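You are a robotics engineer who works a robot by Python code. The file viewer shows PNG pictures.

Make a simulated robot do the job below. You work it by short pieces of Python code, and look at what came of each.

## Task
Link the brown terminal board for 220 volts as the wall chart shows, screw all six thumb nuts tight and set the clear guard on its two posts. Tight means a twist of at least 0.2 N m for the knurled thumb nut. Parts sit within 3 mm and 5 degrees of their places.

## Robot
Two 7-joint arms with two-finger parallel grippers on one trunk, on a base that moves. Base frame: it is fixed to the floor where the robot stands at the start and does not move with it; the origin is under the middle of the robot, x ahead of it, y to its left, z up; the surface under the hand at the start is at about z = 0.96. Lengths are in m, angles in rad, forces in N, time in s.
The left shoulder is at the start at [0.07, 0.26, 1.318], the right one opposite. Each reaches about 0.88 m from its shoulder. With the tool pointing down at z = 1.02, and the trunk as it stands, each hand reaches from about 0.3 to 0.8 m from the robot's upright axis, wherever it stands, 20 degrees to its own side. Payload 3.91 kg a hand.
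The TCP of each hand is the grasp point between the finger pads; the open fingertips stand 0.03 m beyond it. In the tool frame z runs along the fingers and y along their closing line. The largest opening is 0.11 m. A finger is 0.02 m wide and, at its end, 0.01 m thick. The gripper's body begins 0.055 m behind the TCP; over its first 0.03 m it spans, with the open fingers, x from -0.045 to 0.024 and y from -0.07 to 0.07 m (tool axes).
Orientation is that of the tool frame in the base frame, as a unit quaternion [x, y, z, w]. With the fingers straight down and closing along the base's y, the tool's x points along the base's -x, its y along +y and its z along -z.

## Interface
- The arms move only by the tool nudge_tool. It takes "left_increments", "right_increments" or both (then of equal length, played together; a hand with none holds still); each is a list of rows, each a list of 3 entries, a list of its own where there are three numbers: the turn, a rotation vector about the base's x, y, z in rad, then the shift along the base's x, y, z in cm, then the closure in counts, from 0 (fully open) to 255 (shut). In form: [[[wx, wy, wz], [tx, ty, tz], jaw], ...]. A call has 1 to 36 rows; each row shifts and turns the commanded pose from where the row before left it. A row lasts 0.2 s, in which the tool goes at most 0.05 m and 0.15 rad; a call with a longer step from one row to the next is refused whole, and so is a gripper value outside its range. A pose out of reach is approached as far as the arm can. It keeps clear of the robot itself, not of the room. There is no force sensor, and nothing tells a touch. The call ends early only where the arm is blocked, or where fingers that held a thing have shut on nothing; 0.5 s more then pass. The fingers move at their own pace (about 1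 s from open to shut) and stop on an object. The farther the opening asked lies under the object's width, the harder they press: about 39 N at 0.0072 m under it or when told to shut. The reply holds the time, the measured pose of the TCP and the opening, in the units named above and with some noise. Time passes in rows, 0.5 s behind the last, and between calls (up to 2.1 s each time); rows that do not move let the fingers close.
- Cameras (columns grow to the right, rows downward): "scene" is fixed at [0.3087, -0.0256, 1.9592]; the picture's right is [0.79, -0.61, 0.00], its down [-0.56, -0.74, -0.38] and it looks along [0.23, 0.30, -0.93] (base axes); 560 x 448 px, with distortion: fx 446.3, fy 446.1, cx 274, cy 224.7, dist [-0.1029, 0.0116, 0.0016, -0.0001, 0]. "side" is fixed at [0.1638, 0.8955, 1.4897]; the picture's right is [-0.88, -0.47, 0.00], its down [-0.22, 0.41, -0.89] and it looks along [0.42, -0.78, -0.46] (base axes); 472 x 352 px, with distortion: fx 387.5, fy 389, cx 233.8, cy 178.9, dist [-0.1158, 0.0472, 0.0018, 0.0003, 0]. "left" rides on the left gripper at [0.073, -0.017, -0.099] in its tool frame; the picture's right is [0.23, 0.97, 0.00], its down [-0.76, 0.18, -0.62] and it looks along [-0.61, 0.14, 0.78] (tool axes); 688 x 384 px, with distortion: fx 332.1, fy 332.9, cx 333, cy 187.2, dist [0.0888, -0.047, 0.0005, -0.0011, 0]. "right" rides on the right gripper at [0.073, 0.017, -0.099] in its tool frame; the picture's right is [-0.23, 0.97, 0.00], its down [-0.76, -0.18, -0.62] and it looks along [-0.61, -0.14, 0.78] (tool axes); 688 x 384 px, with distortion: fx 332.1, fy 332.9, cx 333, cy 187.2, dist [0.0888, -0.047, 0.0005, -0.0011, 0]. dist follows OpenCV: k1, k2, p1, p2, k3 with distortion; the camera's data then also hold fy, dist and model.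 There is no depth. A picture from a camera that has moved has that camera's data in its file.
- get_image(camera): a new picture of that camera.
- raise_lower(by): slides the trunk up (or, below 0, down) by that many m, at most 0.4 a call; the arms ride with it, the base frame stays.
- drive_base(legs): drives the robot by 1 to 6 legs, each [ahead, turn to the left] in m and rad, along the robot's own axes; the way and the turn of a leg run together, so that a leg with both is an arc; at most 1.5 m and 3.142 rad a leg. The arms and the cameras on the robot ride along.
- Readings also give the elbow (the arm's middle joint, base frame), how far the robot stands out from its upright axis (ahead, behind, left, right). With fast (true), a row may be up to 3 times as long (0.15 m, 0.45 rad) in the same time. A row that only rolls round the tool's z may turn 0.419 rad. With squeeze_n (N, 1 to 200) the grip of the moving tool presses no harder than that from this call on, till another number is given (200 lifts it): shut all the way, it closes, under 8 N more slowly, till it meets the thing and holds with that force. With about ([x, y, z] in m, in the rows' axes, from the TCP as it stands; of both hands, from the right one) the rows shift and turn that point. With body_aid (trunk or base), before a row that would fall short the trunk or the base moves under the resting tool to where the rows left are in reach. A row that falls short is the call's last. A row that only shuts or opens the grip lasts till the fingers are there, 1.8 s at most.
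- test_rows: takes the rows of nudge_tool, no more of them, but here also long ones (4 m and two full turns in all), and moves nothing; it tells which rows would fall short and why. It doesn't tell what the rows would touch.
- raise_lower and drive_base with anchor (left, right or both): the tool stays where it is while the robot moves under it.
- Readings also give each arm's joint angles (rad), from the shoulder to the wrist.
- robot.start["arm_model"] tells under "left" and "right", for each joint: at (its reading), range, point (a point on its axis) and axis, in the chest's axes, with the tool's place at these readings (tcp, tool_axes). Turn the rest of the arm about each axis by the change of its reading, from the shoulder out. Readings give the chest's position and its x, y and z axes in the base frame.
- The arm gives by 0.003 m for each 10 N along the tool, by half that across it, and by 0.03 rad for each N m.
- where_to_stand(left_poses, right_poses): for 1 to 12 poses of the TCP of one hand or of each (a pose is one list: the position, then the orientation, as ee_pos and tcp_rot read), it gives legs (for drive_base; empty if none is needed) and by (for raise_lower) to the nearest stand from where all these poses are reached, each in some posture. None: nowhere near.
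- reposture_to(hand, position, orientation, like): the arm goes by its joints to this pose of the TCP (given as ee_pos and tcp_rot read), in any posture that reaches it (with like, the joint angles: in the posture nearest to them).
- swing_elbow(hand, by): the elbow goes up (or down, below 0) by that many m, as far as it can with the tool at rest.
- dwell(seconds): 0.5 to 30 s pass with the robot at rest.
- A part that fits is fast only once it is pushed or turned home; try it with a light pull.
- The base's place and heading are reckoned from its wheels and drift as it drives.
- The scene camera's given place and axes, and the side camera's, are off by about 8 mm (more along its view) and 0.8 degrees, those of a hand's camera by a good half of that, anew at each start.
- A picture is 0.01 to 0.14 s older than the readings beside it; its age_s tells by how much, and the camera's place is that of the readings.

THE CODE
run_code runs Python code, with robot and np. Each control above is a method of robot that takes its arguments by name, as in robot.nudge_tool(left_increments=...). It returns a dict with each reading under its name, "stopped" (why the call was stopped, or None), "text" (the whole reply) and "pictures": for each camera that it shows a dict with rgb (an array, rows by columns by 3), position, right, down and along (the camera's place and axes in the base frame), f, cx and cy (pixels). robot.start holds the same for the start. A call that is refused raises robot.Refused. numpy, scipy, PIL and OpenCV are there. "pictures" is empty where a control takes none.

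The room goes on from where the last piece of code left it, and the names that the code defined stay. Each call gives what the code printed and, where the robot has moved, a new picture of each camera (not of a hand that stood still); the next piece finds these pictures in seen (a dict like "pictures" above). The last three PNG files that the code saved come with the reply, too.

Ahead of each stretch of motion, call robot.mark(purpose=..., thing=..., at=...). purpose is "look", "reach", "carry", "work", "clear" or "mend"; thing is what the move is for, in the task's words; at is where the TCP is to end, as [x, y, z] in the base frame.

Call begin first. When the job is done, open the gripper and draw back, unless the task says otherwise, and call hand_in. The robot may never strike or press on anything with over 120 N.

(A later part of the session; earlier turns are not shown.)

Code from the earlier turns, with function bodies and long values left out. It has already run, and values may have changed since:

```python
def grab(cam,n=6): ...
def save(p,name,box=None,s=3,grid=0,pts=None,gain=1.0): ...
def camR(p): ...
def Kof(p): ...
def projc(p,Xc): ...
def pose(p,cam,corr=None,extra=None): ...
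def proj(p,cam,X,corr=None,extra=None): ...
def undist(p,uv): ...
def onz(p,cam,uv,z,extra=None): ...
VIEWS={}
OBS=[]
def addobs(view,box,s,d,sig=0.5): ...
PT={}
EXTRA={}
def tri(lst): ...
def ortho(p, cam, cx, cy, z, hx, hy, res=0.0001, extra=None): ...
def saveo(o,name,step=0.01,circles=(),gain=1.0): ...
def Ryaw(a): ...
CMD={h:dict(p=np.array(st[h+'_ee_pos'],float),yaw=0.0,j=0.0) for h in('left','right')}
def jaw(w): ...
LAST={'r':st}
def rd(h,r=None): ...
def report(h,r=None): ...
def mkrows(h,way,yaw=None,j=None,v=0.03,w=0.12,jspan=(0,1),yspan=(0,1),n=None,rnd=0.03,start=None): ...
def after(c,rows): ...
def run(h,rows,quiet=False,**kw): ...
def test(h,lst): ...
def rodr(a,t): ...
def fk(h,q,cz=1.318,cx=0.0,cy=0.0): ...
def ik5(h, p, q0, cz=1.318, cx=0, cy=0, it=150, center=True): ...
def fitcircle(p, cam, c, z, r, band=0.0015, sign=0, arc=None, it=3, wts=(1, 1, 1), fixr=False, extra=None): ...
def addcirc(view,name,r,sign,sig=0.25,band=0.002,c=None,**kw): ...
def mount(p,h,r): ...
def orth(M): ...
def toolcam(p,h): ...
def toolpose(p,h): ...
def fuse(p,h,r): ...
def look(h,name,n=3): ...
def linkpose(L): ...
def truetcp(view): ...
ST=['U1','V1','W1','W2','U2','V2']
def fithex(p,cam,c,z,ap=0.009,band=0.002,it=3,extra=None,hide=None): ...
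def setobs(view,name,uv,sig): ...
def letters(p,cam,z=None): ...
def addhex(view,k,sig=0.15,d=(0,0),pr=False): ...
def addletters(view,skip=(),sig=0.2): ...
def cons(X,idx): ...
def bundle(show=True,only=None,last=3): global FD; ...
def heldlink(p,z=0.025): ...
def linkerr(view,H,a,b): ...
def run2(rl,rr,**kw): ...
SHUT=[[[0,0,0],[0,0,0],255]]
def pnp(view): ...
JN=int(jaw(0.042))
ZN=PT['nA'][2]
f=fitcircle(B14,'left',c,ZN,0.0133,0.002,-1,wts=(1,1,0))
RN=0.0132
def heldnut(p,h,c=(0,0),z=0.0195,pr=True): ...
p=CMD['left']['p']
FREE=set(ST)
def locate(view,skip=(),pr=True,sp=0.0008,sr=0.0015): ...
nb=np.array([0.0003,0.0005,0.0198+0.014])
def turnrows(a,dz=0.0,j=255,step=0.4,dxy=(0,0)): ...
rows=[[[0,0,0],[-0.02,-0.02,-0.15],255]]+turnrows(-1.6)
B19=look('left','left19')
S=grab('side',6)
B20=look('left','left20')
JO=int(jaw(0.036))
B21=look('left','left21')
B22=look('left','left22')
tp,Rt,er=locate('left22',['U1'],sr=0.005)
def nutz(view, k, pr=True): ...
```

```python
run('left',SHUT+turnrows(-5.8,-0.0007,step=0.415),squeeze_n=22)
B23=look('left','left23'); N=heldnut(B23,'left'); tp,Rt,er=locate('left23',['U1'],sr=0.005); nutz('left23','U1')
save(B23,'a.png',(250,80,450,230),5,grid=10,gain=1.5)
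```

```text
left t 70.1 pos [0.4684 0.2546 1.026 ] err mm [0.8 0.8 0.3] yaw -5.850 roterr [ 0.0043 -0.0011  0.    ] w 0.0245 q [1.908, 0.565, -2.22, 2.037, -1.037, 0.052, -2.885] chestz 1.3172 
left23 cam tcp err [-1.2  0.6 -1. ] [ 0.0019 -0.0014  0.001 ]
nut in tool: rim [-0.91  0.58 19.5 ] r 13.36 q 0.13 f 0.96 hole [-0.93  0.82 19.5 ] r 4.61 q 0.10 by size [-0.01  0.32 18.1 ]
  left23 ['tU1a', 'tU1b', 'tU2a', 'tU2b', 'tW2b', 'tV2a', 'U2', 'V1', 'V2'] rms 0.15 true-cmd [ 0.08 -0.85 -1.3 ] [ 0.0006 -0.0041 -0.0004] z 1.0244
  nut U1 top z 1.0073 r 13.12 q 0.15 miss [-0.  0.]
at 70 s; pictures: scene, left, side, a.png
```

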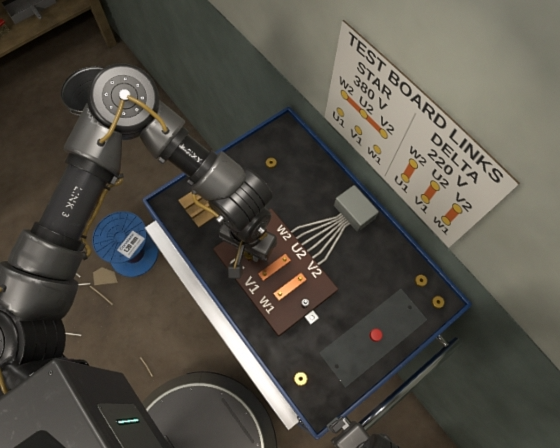

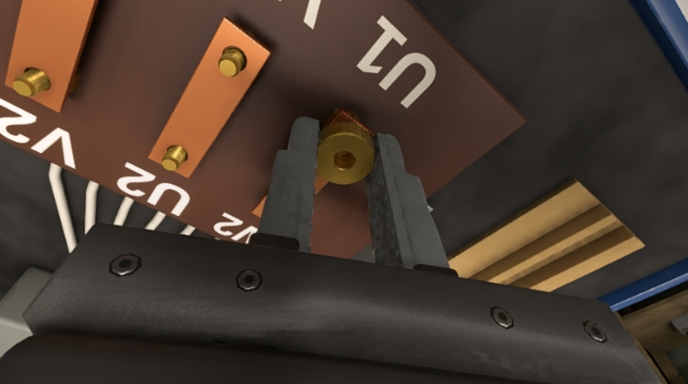

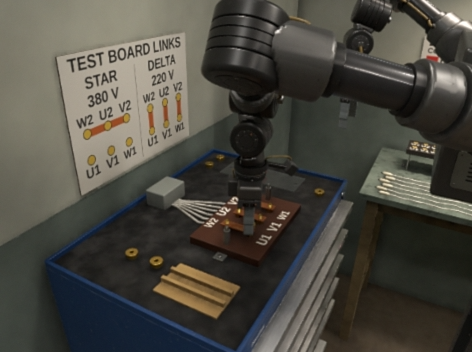

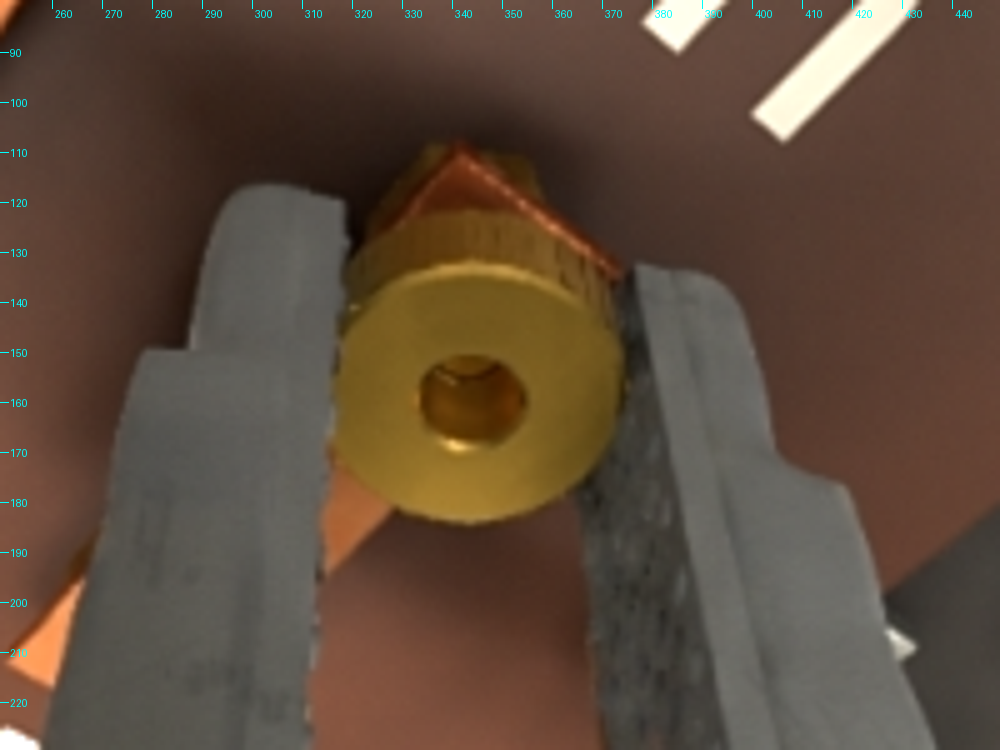

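```python
VN=[30]
def status(h,k,img=None):
    VN[0]+=1; v=h+str(VN[0]); p=grab(h,3); VIEWS[v]=(fuse(p,h,LAST['r']),h); p=VIEWS[v][0]
    heldnut(p,h,z=0.018); tp,Rt,er=locate(v,[k],sr=0.004); z=nutz(v,k)
    OBS[:]=[o for o in OBS if o[0]!=v]
    if img: save(p,img,(250,80,450,230),5,grid=10,gain=1.5)
    return dict(v=v,z=z,lag=er[2],tp=tp)
def stroke(h,a=5.8,dz=-0.0008,up=0.0,sq=22,back=None):
    run(h,[[[0,0,0],[0,0,0],JO]]+turnrows(back or a,up,j=JO,step=0.415)+SHUT+turnrows(-a,dz,step=0.415),squeeze_n=sq)
stroke('left'); s=status('left','U1','a.png')
```

```text
left t 78.4 pos [0.4676 0.2543 1.0236] err mm [ 0.   0.5 -1.3] yaw -5.850 roterr [ 0.     -0.      0.0024] w 0.0245 q [1.906, 0.564, -2.227, 2.033, -1.03, 0.058, -2.887] chestz 1.3174 
nut in tool: rim [-0.51  0.27 18.  ] r 13.27 q 0.19 f 0.93 hole [-0.49  0.28 18.  ] r 4.55 q 0.07 by size [-0.11  0.15 17.37]
  left31 ['tU1a', 'tU1b', 'tU2a', 'tU2b', 'tV2a', 'tW2b', 'U2', 'V1', 'V2'] rms 0.15 true-cmd [-0.41 -1.11 -1.55] [-0.0011  0.0006  0.0009] z 1.0234
  nut U1 top z 1.0062 r 13.15 q 0.18 miss [-0.03  0.03]
at 78 s; pictures: scene, side, a.png
```

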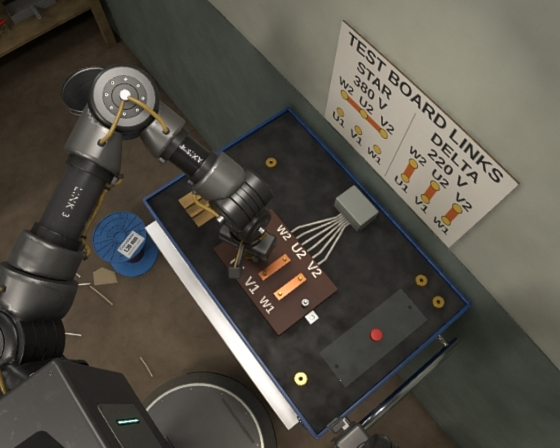

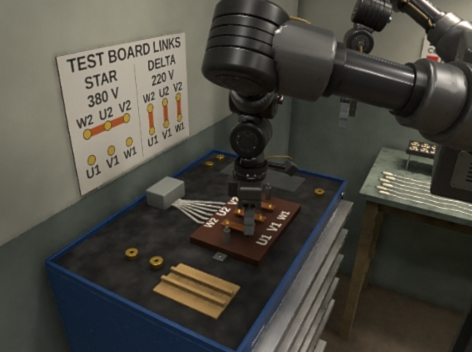

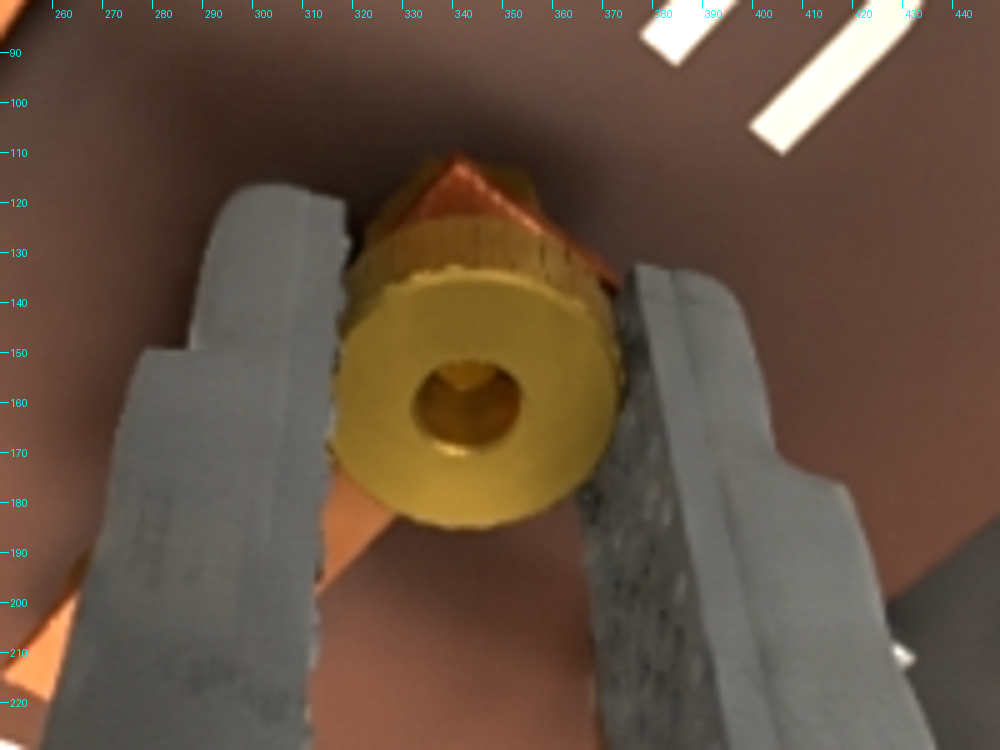

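```python
stroke('left',a=2.9,dz=-0.0005,up=0.0012,back=5.8); s=status('left','U1')
if s['lag']<0.01:
    run('left',turnrows(-2.9,-0.0005,step=0.415)); s=status('left','U1','a.png')
```

```text
left t 84.8 pos [0.4655 0.253  1.0261] err mm [-2.1 -0.8  0.5] yaw -2.950 roterr [ 0.0014  0.0062 -0.0014] w 0.0246 q [1.852, 0.599, -2.119, 2.03, -1.124, 0.049, -0.005] chestz 1.3178 
nut in tool: rim [ 1.04 -0.02 18.  ] r 12.42 q 0.09 f 1.00 hole [ 1.05 -0.04 18.  ] r 4.71 q 0.03 by size [-3.67  1.31 25.41]
  left32 ['W1', 'U2', 'V1', 'V2', 'W2'] rms 0.06 true-cmd [-0.71 -0.93 -0.23] [0.0013 0.0024 0.0005] z 1.0254
  nut U1 top z 1.0061 r 12.57 q 0.09 miss [ 0.02 -0.05]
left t 86.6 pos [0.4675 0.2544 1.0274] err mm [-0.1  0.6  2.3] yaw -5.850 roterr [-0.0004  0.002   0.    ] w 0.0246 q [1.916, 0.559, -2.238, 2.035, -1.019, 0.061, -2.887] chestz 1.3176 
nut in tool: rim [ 1.43 -0.09 18.  ] r 12.89 q 0.15 f 0.97 hole [ 1.36 -0.21 18.  ] r 4.43 q 0.07 by size [-0.36  0.42 20.84]
  left33 ['tU1a', 'tU1b', 'tU2a', 'tU2b', 'tW2b', 'tV2a', 'U2', 'V1', 'V2'] rms 0.14 true-cmd [-0.29 -1.11 -0.13] [ 0.0003 -0.0015  0.0097] z 1.0250
  nut U1 top z 1.0049 r 13.13 q 0.14 miss [-0.07  0.09]
at 87 s; pictures: scene, side, a.png
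```

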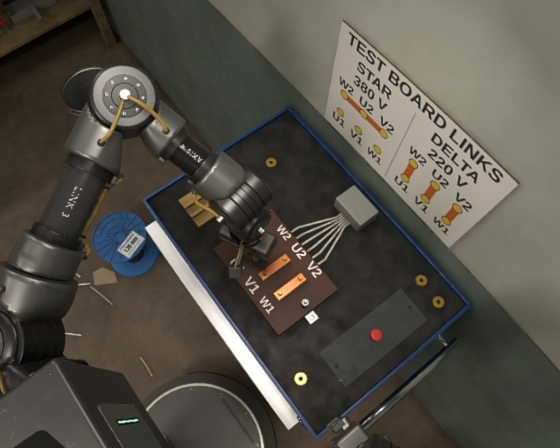

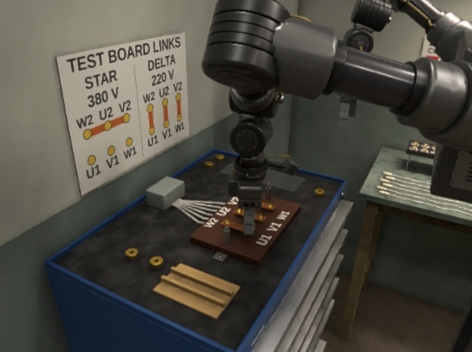

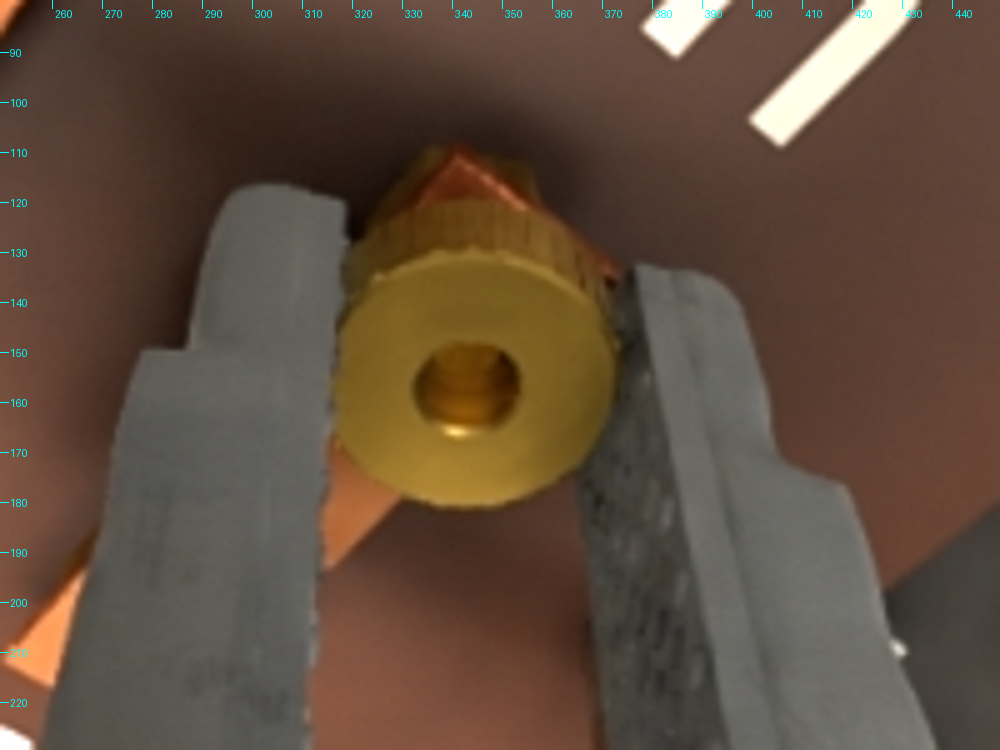

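```python
stroke('left',a=2.4,dz=-0.0002,up=0.0); s=status('left','U1','a.png')
```

```text
left t 91.2 pos [0.4683 0.2547 1.0247] err mm [ 0.7  0.9 -0.2] yaw -5.850 roterr [ 0.0007  0.0063 -0.0019] w 0.0247 q [1.911, 0.559, -2.231, 2.028, -1.028, 0.065, -2.89] chestz 1.3178 
nut in tool: rim [ 1.57 -0.   18.  ] r 12.94 q 0.13 f 0.93 hole [ 1.51 -0.13 18.  ] r 4.41 q 0.06 by size [ 0.06  0.43 20.4 ]
  left34 ['tU1a', 'tU1b', 'tU2a', 'tU2b', 'tV2a', 'tW2b', 'U2', 'V1', 'V2'] rms 0.16 true-cmd [ 0.04 -0.92 -0.54] [-0.0003  0.004  -0.0006] z 1.0244
  nut U1 top z 1.0046 r 13.11 q 0.13 miss [-0.13  0.15]
at 91 s; pictures: scene, side, a.png
```

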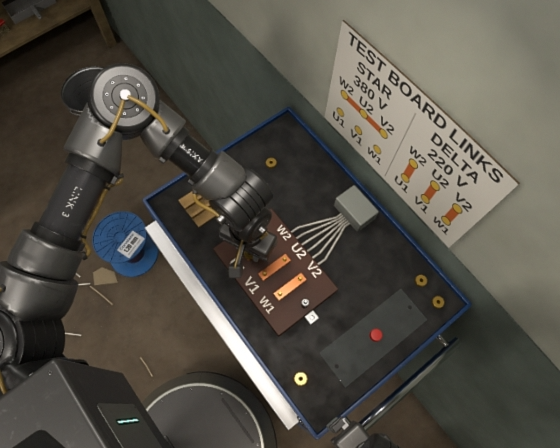

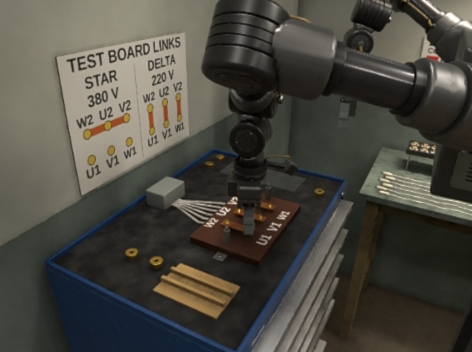

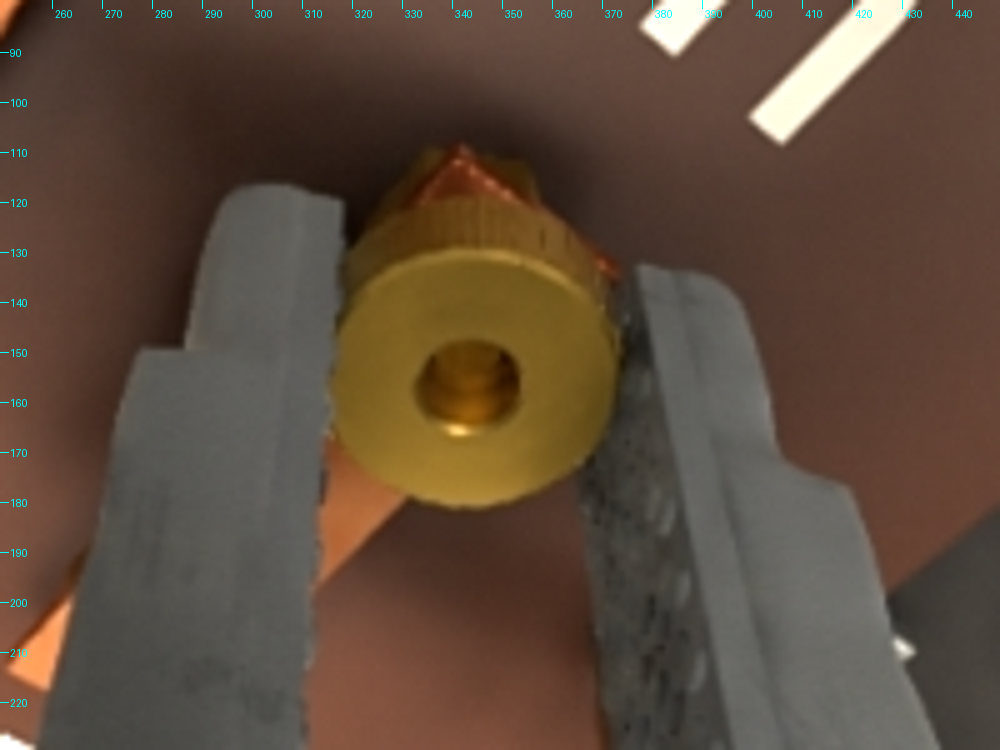

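```python
stroke('left',a=3.2,dz=-0.0003,up=0.0); s=status('left','U1','a.png')
```

```text
left t 96.5 pos [0.468  0.2547 1.0249] err mm [0.4 0.9 0.3] yaw -5.850 roterr [ 0.0024 -0.0015  0.0024] w 0.0254 q [1.918, 0.559, -2.243, 2.037, -1.014, 0.056, -2.883] chestz 1.3175 
nut in tool: rim [ 1.51 -0.25 18.  ] r 12.93 q 0.11 f 0.93 hole [ 1.5  -0.13 18.  ] r 4.39 q 0.07 by size [-0.08  0.2  20.52]
  left35 ['tU1a', 'tU1b', 'tU2a', 'tU2b', 'tW2b', 'tV2a', 'U2', 'V1', 'V2'] rms 0.14 true-cmd [-0.15 -0.98 -0.14] [-0.0007 -0.0044  0.0114] z 1.0245
  nut U1 top z 1.0046 r 13.14 q 0.11 miss [ 0.01 -0.02]
at 97 s; pictures: scene, side, a.png
```

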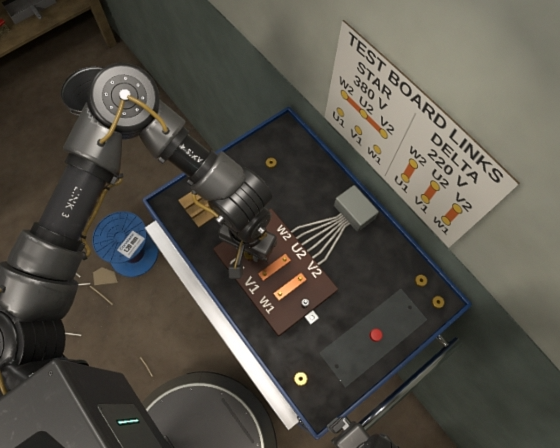

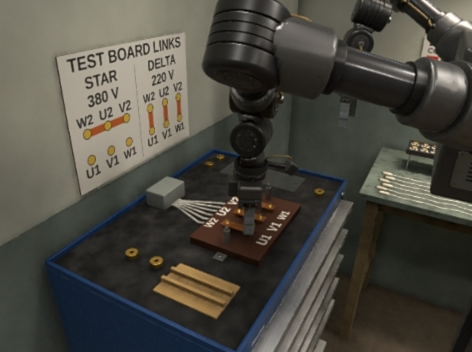

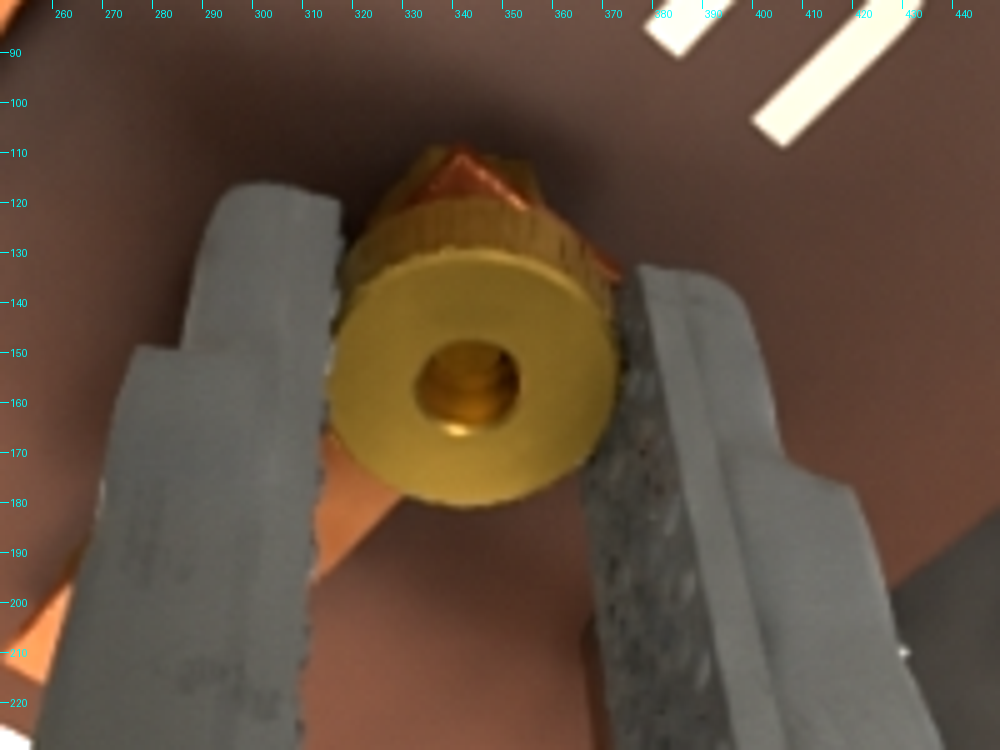

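```python
run('left',SHUT+turnrows(-0.09,step=0.05),squeeze_n=39); s=status('left','U1','a.png')
```

```text
left t 97.4 pos [0.468  0.2546 1.0249] err mm [0.4 0.8 0.3] yaw -5.940 roterr [-0.0036 -0.0027  0.0085] w 0.0248 q [1.92, 0.56, -2.246, 2.039, -1.011, 0.056, -2.967] chestz 1.3169 
nut in tool: rim [ 1.66 -0.12 18.  ] r 12.87 q 0.10 f 0.93 hole [ 1.61 -0.22 18.  ] r 4.42 q 0.10 by size [-0.29  0.43 21.09]
  left36 ['tU1a', 'tU1b', 'tU2a', 'tW2b', 'tU2b', 'tV2a', 'tV2b', 'U2', 'V1', 'V2'] rms 0.16 true-cmd [-0.05 -0.91 -0.12] [-0.0031 -0.0047  0.0235] z 1.0245
  nut U1 top z 1.0046 r 13.09 q 0.11 miss [-0.06  0.08]
at 97 s; pictures: scene, left, side, a.png
```

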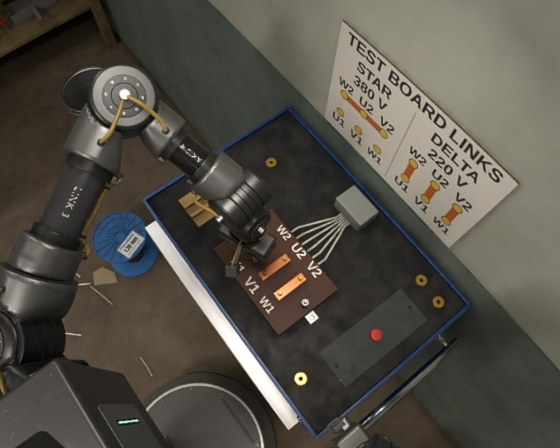

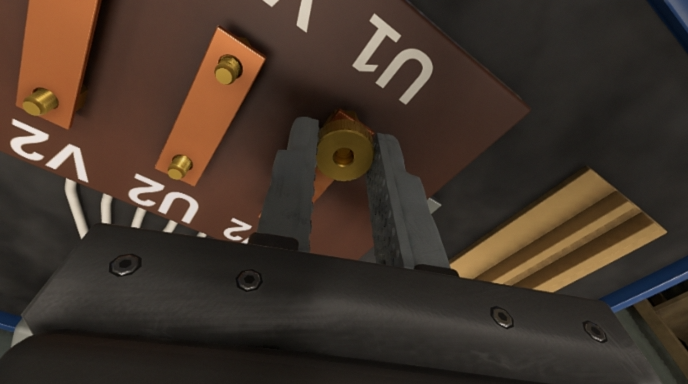

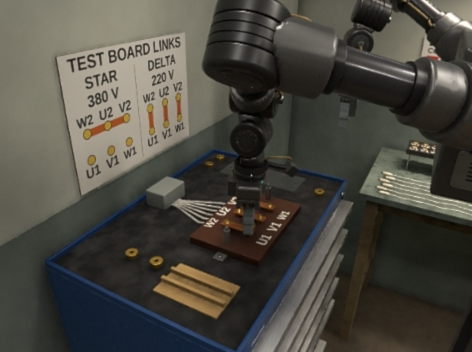

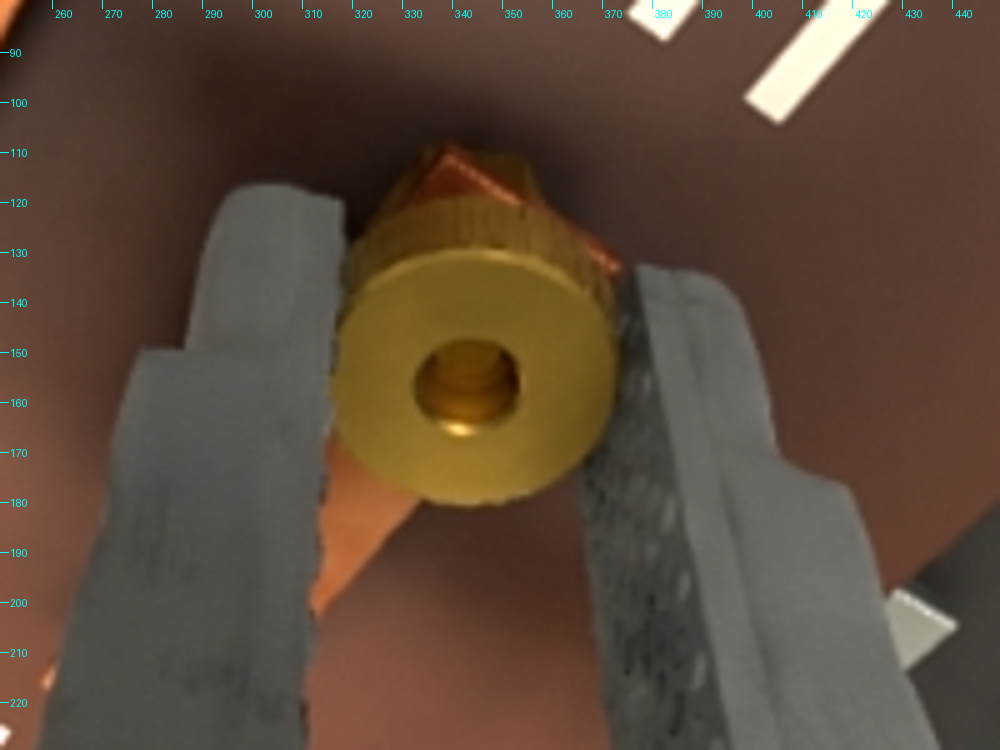

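```python
FREE.discard('U1')
def leave_to(h,thing_old,thing,c,yaw,zend=1.008,ztop=1.075,j=None):
    p=CMD[h]['p']
    robot.mark(purpose='clear',thing=thing_old,at=[float(p[0]),float(p[1]),1.06])
    run(h,[[[0,0,0],[0,0,0],JO]],quiet=True)
    robot.mark(purpose='reach',thing=thing,at=[float(c[0]),float(c[1]),0.992])
    run(h,mkrows(h,[(p[0],p[1],ztop),(c[0],c[1],ztop),(c[0],c[1],zend)],yaw=yaw,j=j or JN,yspan=(0.06,0.96),jspan=(0.2,0.4),w=0.40,rnd=0.03))
leave_to('left','first thumb nut','second thumb nut',PT['nB']+[0,0.0005,0],0.12)
p=look('left','left40'); f=fitcircle(p,'left',PT['nB'],ZN,RN,0.003,-1,wts=(1,0.6,-1.6)); print(f,PT['nB']); heldnut(p,'left',z=1.008-ZN)
```

```text
Traceback (most recent call last):
  File "code45", line 9, in <module>
    leave_to('left','first thumb nut','second thumb nut',PT['nB']+[0,0.0005,0],0.12)
    ~~~~~~~~^^^^^^^^^^^^^^^^^^^^^^^^^^^^^^^^^^^^^^^^^^^^^^^^^^^^^^^^^^^^^^^^^^^^^^^^
  File "code45", line 8, in leave_to
    run(h,mkrows(h,[(p[0],p[1],ztop),(c[0],c[1],ztop),(c[0],c[1],zend)],yaw=yaw,j=j or JN,yspan=(0.06,0.96),jspan=(0.2,0.4),w=0.40,rnd=0.03))
    ~~~^^^^^^^^^^^^^^^^^^^^^^^^^^^^^^^^^^^^^^^^^^^^^^^^^^^^^^^^^^^^^^^^^^^^^^^^^^^^^^^^^^^^^^^^^^^^^^^^^^^^^^^^^^^^^^^^^^^^^^^^^^^^^^^^^^^^^^
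  File "code6", line 33, in run
    r=robot.nudge_tool(**{h+'_increments':rows},**kw); LAST['r']=r
Refused: row 4 steps farther than a row can; nothing moved
at 99 s; pictures: scene, left, side
```

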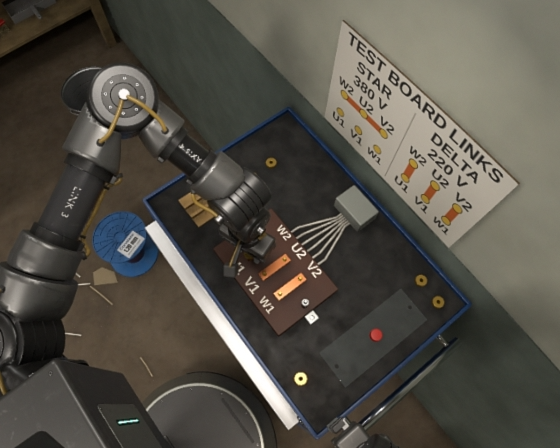

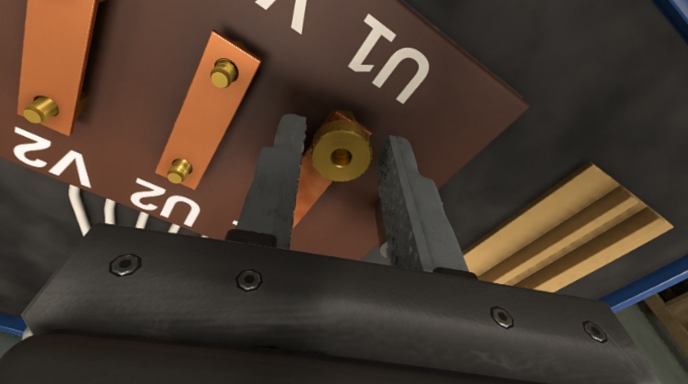

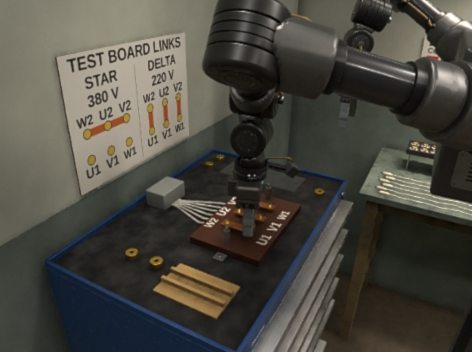

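```python
s=status('left','U1')
def travel(h,way,yaw,j=None,jspan=(0.2,0.4),v=0.03,rnd=0.03):
    d=yaw-CMD[h]['yaw']; n=max(len(mkrows(h,way,v=v,rnd=rnd)),int(np.ceil(abs(d)/0.148))+2)
    rows=mkrows(h,way,j=j,jspan=jspan,n=n,rnd=rnd); w=np.ones(n); w[[0,-1]]=0.25; w[[1,-2]]=0.75
    for r_,a in zip(rows,w/w.sum()*d): r_[0]=[0.,0.,float(a)]
    return rows
p=CMD['left']['p']; c=PT['nB']+[0,0.0005,0]
robot.mark(purpose='reach',thing='second thumb nut',at=[float(c[0]),float(c[1]),0.992])
run('left',travel('left',[(p[0],p[1],1.075),(c[0],c[1],1.075),(c[0],c[1],1.009)],-2.9,JN))
def nutcheck(h,img='a.png'):
    VN[0]+=1; v=h+str(VN[0]); p=look(h,v); tp,Rt=toolpose(p,h); zt=(tp[2]+CMD[h]['p'][2]-0.0003)/2-ZN
    f,g=heldnut(p,h,z=zt); save(p,img,(250,60,450,210),5,grid=10,gain=1.3,pts=proj(toolcam(p,h),h,[f,g]))
    d=Rt@((f+g)/2*[1,1,0]-[0,0.0004,0]); print('shift needed mm',np.round(d*1000,2)); return d*[1,1,0]
d=nutcheck('left')
```

```text
nut in tool: rim [ 1.13 -0.96 18.  ] r 12.83 q 0.14 f 0.99 hole [ 1.06 -1.1  18.  ] r 4.42 q 0.04 by size [-1.03 -0.37 21.4 ]
  left37 ['tU1a', 'tU1b', 'tU2a', 'tU2b', 'tV2a', 'tV2b', 'U2', 'V1', 'V2'] rms 0.16 true-cmd [-0.9  -0.14 -0.25] [-0.0034 -0.004  -0.001 ] z 1.0244
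  nut U1 top z 1.0046 r 13.01 q 0.14 miss [-0.12  0.18]
left t 103.7 pos [0.5967 0.4195 1.0089] err mm [-0.6  0.6 -0.1] yaw -2.900 roterr [ 0.0035  0.0045 -0.0031] w 0.0416 q [1.721, 0.686, -2.087, 1.246, -1.21, 0.243, -0.757] chestz 1.3181 
left38 cam tcp err [-0.8  1.3  0.2] [ 0.0029  0.0038 -0.0016]
nut in tool: rim [-1.34  0.87 36.92] r 13.13 q 0.09 f 1.00 hole [-1.8   0.99 36.92] r 4.72 q 0.03 by size [-1.74  0.98 37.62]
shift needed mm [-1.4  -0.89  0.  ]
at 104 s; pictures: scene, left, side, a.png
```

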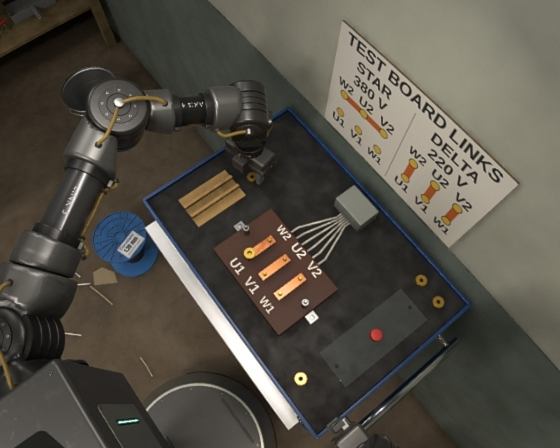

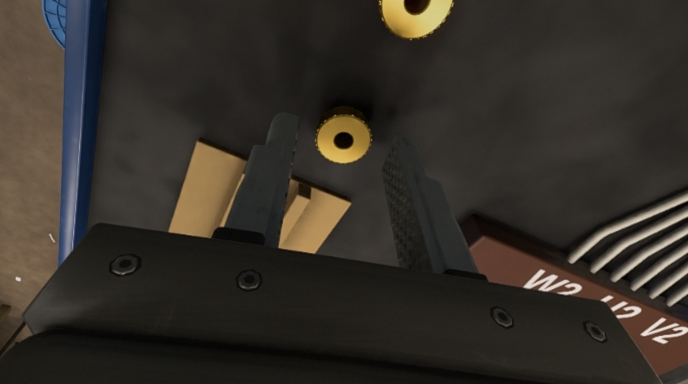

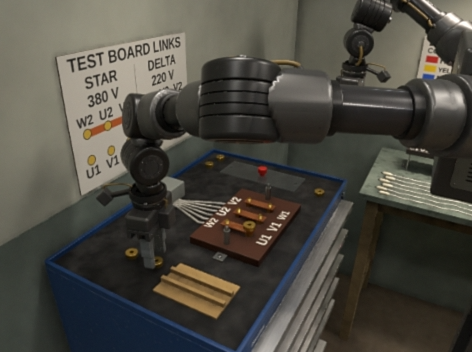

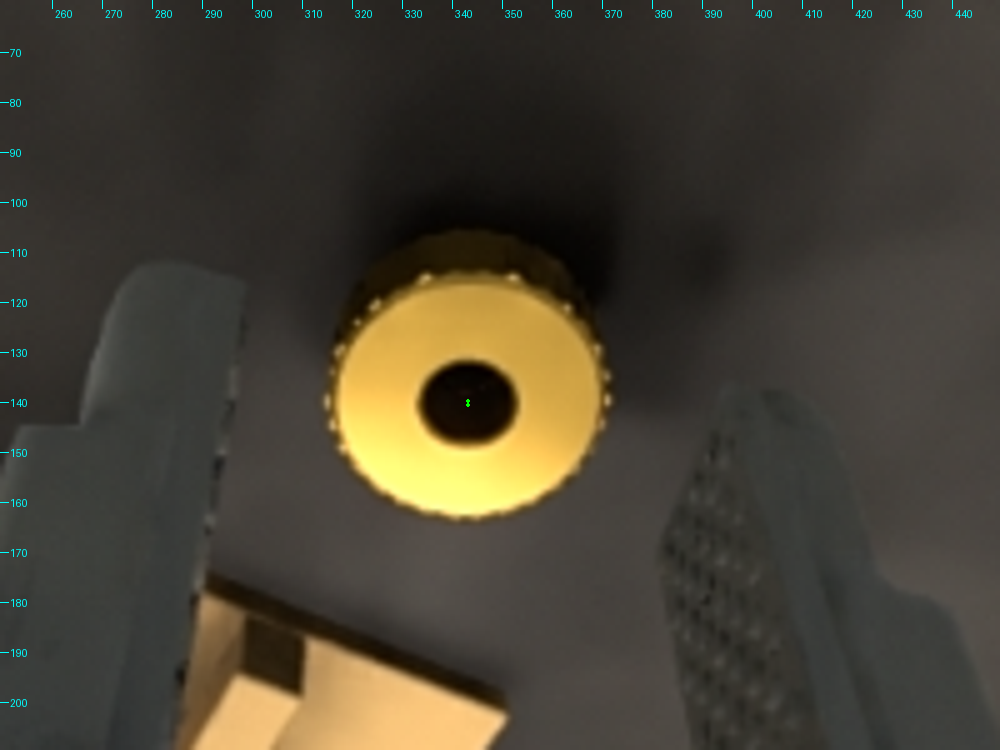

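```python
def pick(h,d,z=0.9918):
    p=CMD[h]['p']; g=p+d; g[2]=z
    run(h,mkrows(h,[g],v=0.008)+SHUT,squeeze_n=24)
    assert 0.022<LAST['r'][h+'_width']<0.029
def align(h,k,img='a.png'):
    VN[0]+=1; v=h+str(VN[0]); p=look(h,v); f,g=heldnut(p,h,z=0.0195); tp,Rt,er=locate(v,[k],sr=0.002)
    e=tp+Rt@((f+g)/2+[0,0,0.0135])-PT[k]; print('  nut bottom - stud top',np.round(e*1000,2))
    save(p,img,(100,0,560,270),2.5,pts=np.r_[proj(p,h,[PT[q] for q in ST],None,EXTRA[v]),proj(toolcam(p,h),h,[f,g])],gain=1.3); return e
pick('left',d)
p=CMD['left']['p']; c=PT['W2']+[0,0.0005,0]
robot.mark(purpose='carry',thing='second thumb nut onto stud W2',at=[float(c[0]),float(c[1]),1.028])
run('left',travel('left',[(p[0],p[1],1.07),(c[0],c[1],1.07),(c[0],c[1],1.0355)],0.12))
e=align('left','W2')
```

```text
left t 105.9 pos [0.5971 0.4167 0.9918] err mm [ 1.2 -1.3  0. ] yaw -2.900 roterr [ 0.0015  0.0042 -0.0031] w 0.0249 q [1.684, 0.681, -2.084, 1.236, -1.182, 0.225, -0.756] chestz 1.3181 
left t 111.0 pos [0.5243 0.2529 1.0359] err mm [1.1 0.3 0.4] yaw 0.120 roterr [-0.0059 -0.0024 -0.0019] w 0.0249 q [1.782, 0.569, -1.986, 1.787, -1.236, 0.11, 2.889] chestz 1.3182 
left39 cam tcp err [ 0.3 -0.1 -0. ] [-0.0046 -0.0014 -0.0019]
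nut in tool: rim [-1.    0.22 19.5 ] r 12.92 q 0.17 f 0.90 hole [-1.12  0.27 19.5 ] r 4.41 q 0.06 by size [-2.66  0.69 22.08]
  left39 ['tU2a', 'tU2b', 'tV2a', 'tV2b', 'U2', 'V2'] rms 0.14 true-cmd [-0.06 -0.84  0.14] [-0.0062 -0.003  -0.003 ] z 1.0356
  nut bottom - stud top [ 1.06 -0.18  3.88]
at 111 s; pictures: scene, left, side, a.png
```

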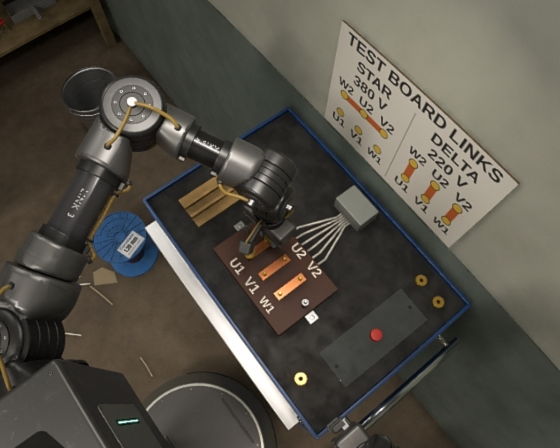

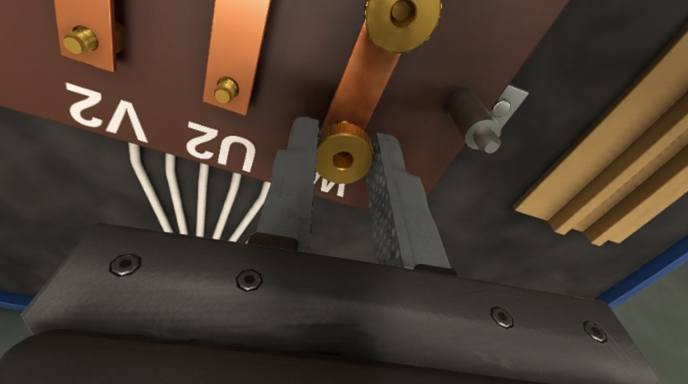

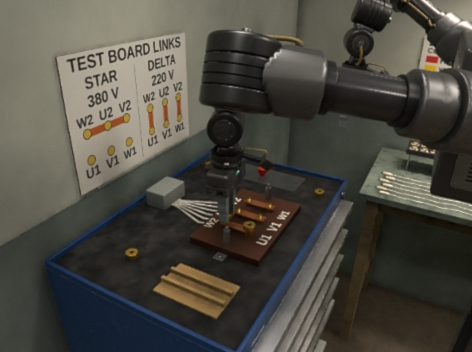

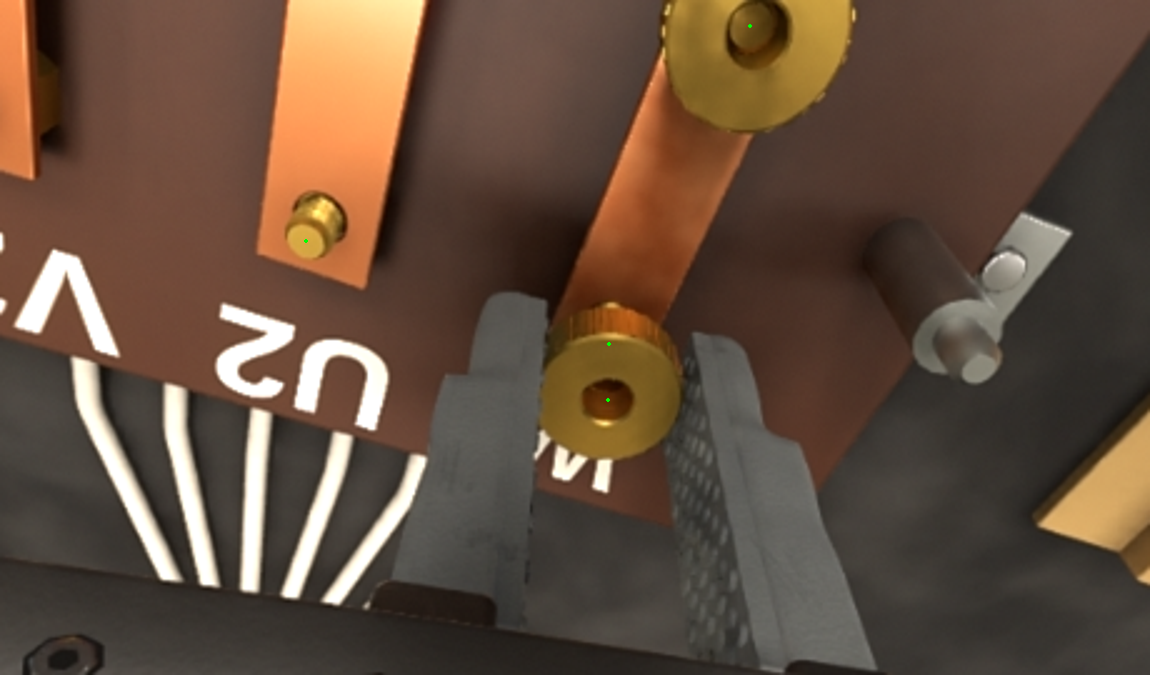

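```python
def seat(h,k,e,press=0.0007):
    dz=(e[2]+0.0028+press)*100
    run(h,[[[0,0,0],[-e[0]*100,-e[1]*100,-dz*0.2],255]]+[[[0,0,0],[0,0,-dz*0.8/3],255]]*3)
    return status(h,k,'a.png')
s=seat('left','W2',e+[0.0003,-0.0002,0])
```

```text
left t 111.9 pos [0.5223 0.253  1.0309] err mm [0.5 0.  2.8] yaw 0.120 roterr [-0.0039 -0.0022 -0.0019] w 0.0249 q [1.77, 0.571, -1.988, 1.791, -1.23, 0.094, 2.89] chestz 1.3182 
nut in tool: rim [ 0.01 -0.03 18.  ] r 12.72 q 0.19 f 0.86 hole [-0.03 -0.12 18.  ] r 4.36 q 0.07 by size [-2.87  0.78 22.48]
  left40 ['tU2b', 'tU2a', 'tV2a', 'tV2b', 'U2', 'V2'] rms 0.10 true-cmd [ 0.04 -1.    1.3 ] [-0.0049 -0.0042 -0.0019] z 1.0294
  nut W2 top z 1.0056 r 15.55 q 0.48 miss [ 0.47 -1.24]
at 112 s; pictures: scene, left, side, a.png
```

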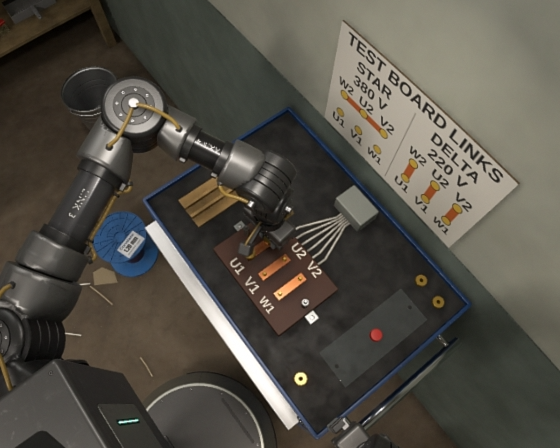

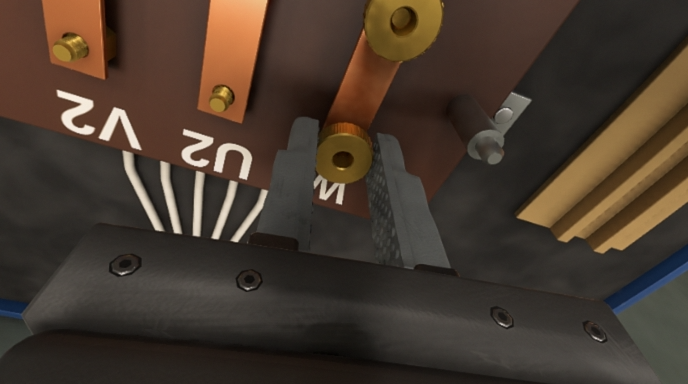

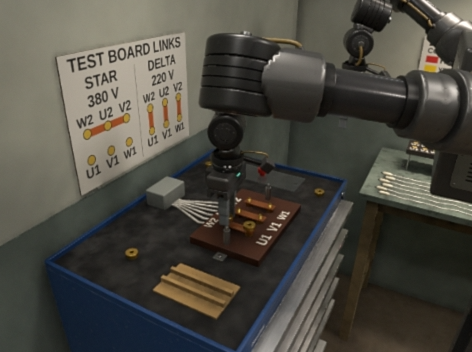

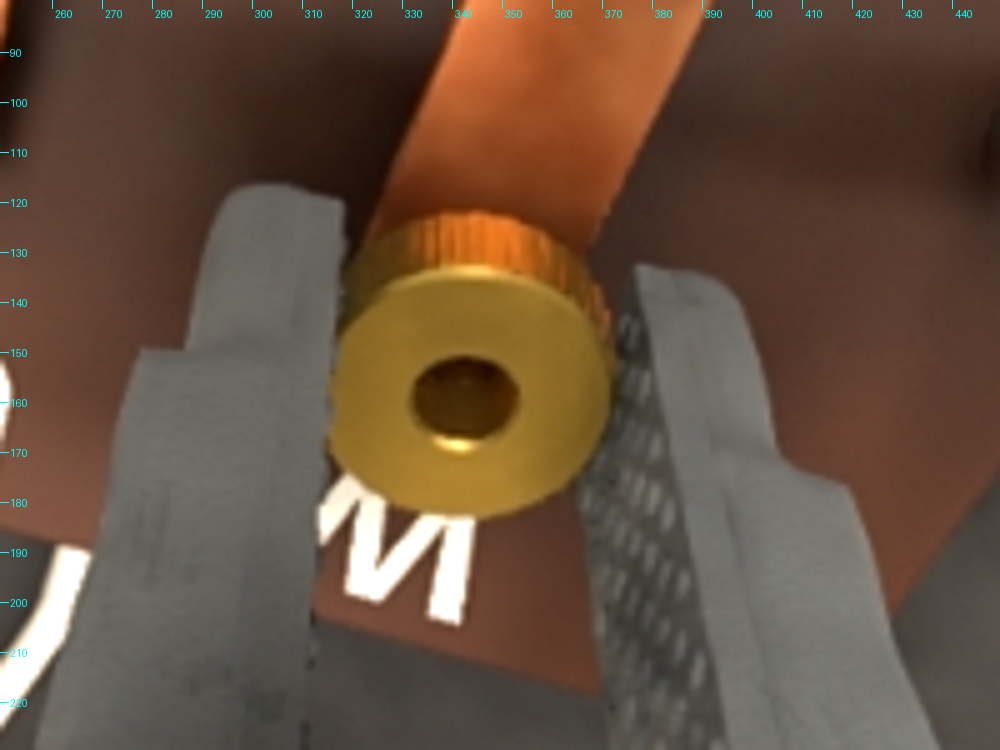

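```python
def nutz(view,k,pr=True):
    p,h=VIEWS[view]; f,g=heldnut(p,h,z=0.019,pr=False); tp,Rt=truetcp(view); t=pose(p,h,None,EXTRA[view])[1]; out=[]
    for X in(f,g):
        d=tp+Rt@X-t; s=((PT[k]-t)[:2]@d[:2])/(d[:2]@d[:2]); out.append(t+s*d)
    Y=np.mean(out,0)
    if pr: print('  nut',k,'top z %.4f (rim %.4f hole %.4f)'%(Y[2],out[0][2],out[1][2]),'miss',np.round((Y-PT[k])[:2]*1000,2),'in tool',np.round(Rt.T@(Y-tp)*1000,2))
    return Y[2]
for v in['left18','left23','left31','left33','left34','left35','left36']: nutz(v,'U1')
z=nutz(s['v'],'W2'); assert 1.0083<z<1.0108
def eccrows(h,a,dz,ecc):
    rows=[[list(r_[0]),list(r_[1]),r_[2]] for r_ in turnrows(a,dz,step=0.415)]; y=CMD[h]['yaw']; ecc=np.r_[ecc,0]
    for r_ in rows:
        dd=Ryaw(y).apply(ecc)-Ryaw(y+r_[0][2]).apply(ecc); y+=r_[0][2]; r_[1][0]+=float(dd[0]*100); r_[1][1]+=float(dd[1]*100)
    return rows
robot.mark(purpose='work',thing='second thumb nut on W2',at=[float(x) for x in CMD['left']['p']-[0,0,0.004]])
try: run('left',eccrows('left',-5.82,-0.0008,(-0.001,0)))
except robot.Refused as ex:
    print(ex); run('left',eccrows('left',-5.82,-0.0008,(-0.0004,0)))
s=status('left','W2','a.png')
```

```text
nut U1 top z 1.0096 (rim 1.0096 hole 1.0097) miss [ 0.01 -0.04] in tool [ 0.83  0.16 18.73]
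  nut U1 top z 1.0074 (rim 1.0073 hole 1.0074) miss [-0.09  0.1 ] in tool [ 0.67  0.24 17.03]
  nut U1 top z 1.0061 (rim 1.0061 hole 1.0061) miss [-0.02  0.02] in tool [-0.    0.15 17.22]
  nut U1 top z 1.0050 (rim 1.0050 hole 1.0050) miss [-0.02  0.02] in tool [ 0.15  0.2  19.97]
  nut U1 top z 1.0047 (rim 1.0046 hole 1.0047) miss [-0.09  0.11] in tool [ 0.46  0.24 19.72]
  nut U1 top z 1.0047 (rim 1.0046 hole 1.0047) miss [ 0.02 -0.02] in tool [ 0.36  0.13 19.81]
  nut U1 top z 1.0047 (rim 1.0047 hole 1.0047) miss [ 0. -0.] in tool [ 0.49  0.15 19.8 ]
  nut W2 top z 1.0097 (rim 1.0099 hole 1.0096) miss [-0.07  0.18] in tool [-1.2   0.26 19.71]
left t 115.4 pos [0.5217 0.2514 1.0284] err mm [-0.3 -1.1  1.1] yaw -5.700 roterr [ 0.0017 -0.0057 -0.003 ] w 0.0245 q [1.901, 0.501, -2.241, 1.817, -1.016, 0.159, -2.868] chestz 1.3182 
nut in tool: rim [-0.61 -0.07 18.  ] r 12.86 q 0.18 f 0.85 hole [-0.57  0.02 18.  ] r 4.41 q 0.07 by size [-2.64  0.5  21.14]
  left41 ['tU2a', 'tU2b', 'tV2a', 'U2'] rms 0.27 true-cmd [ 0.04 -1.51  1.4 ] [ 0.0078 -0.0038 -0.005 ] z 1.0287
  nut W2 top z 1.0095 (rim 1.0094 hole 1.0095) miss [-0.01  0.01] in tool [-1.41  0.19 19.28]
at 115 s; pictures: scene, left, side, a.png
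```

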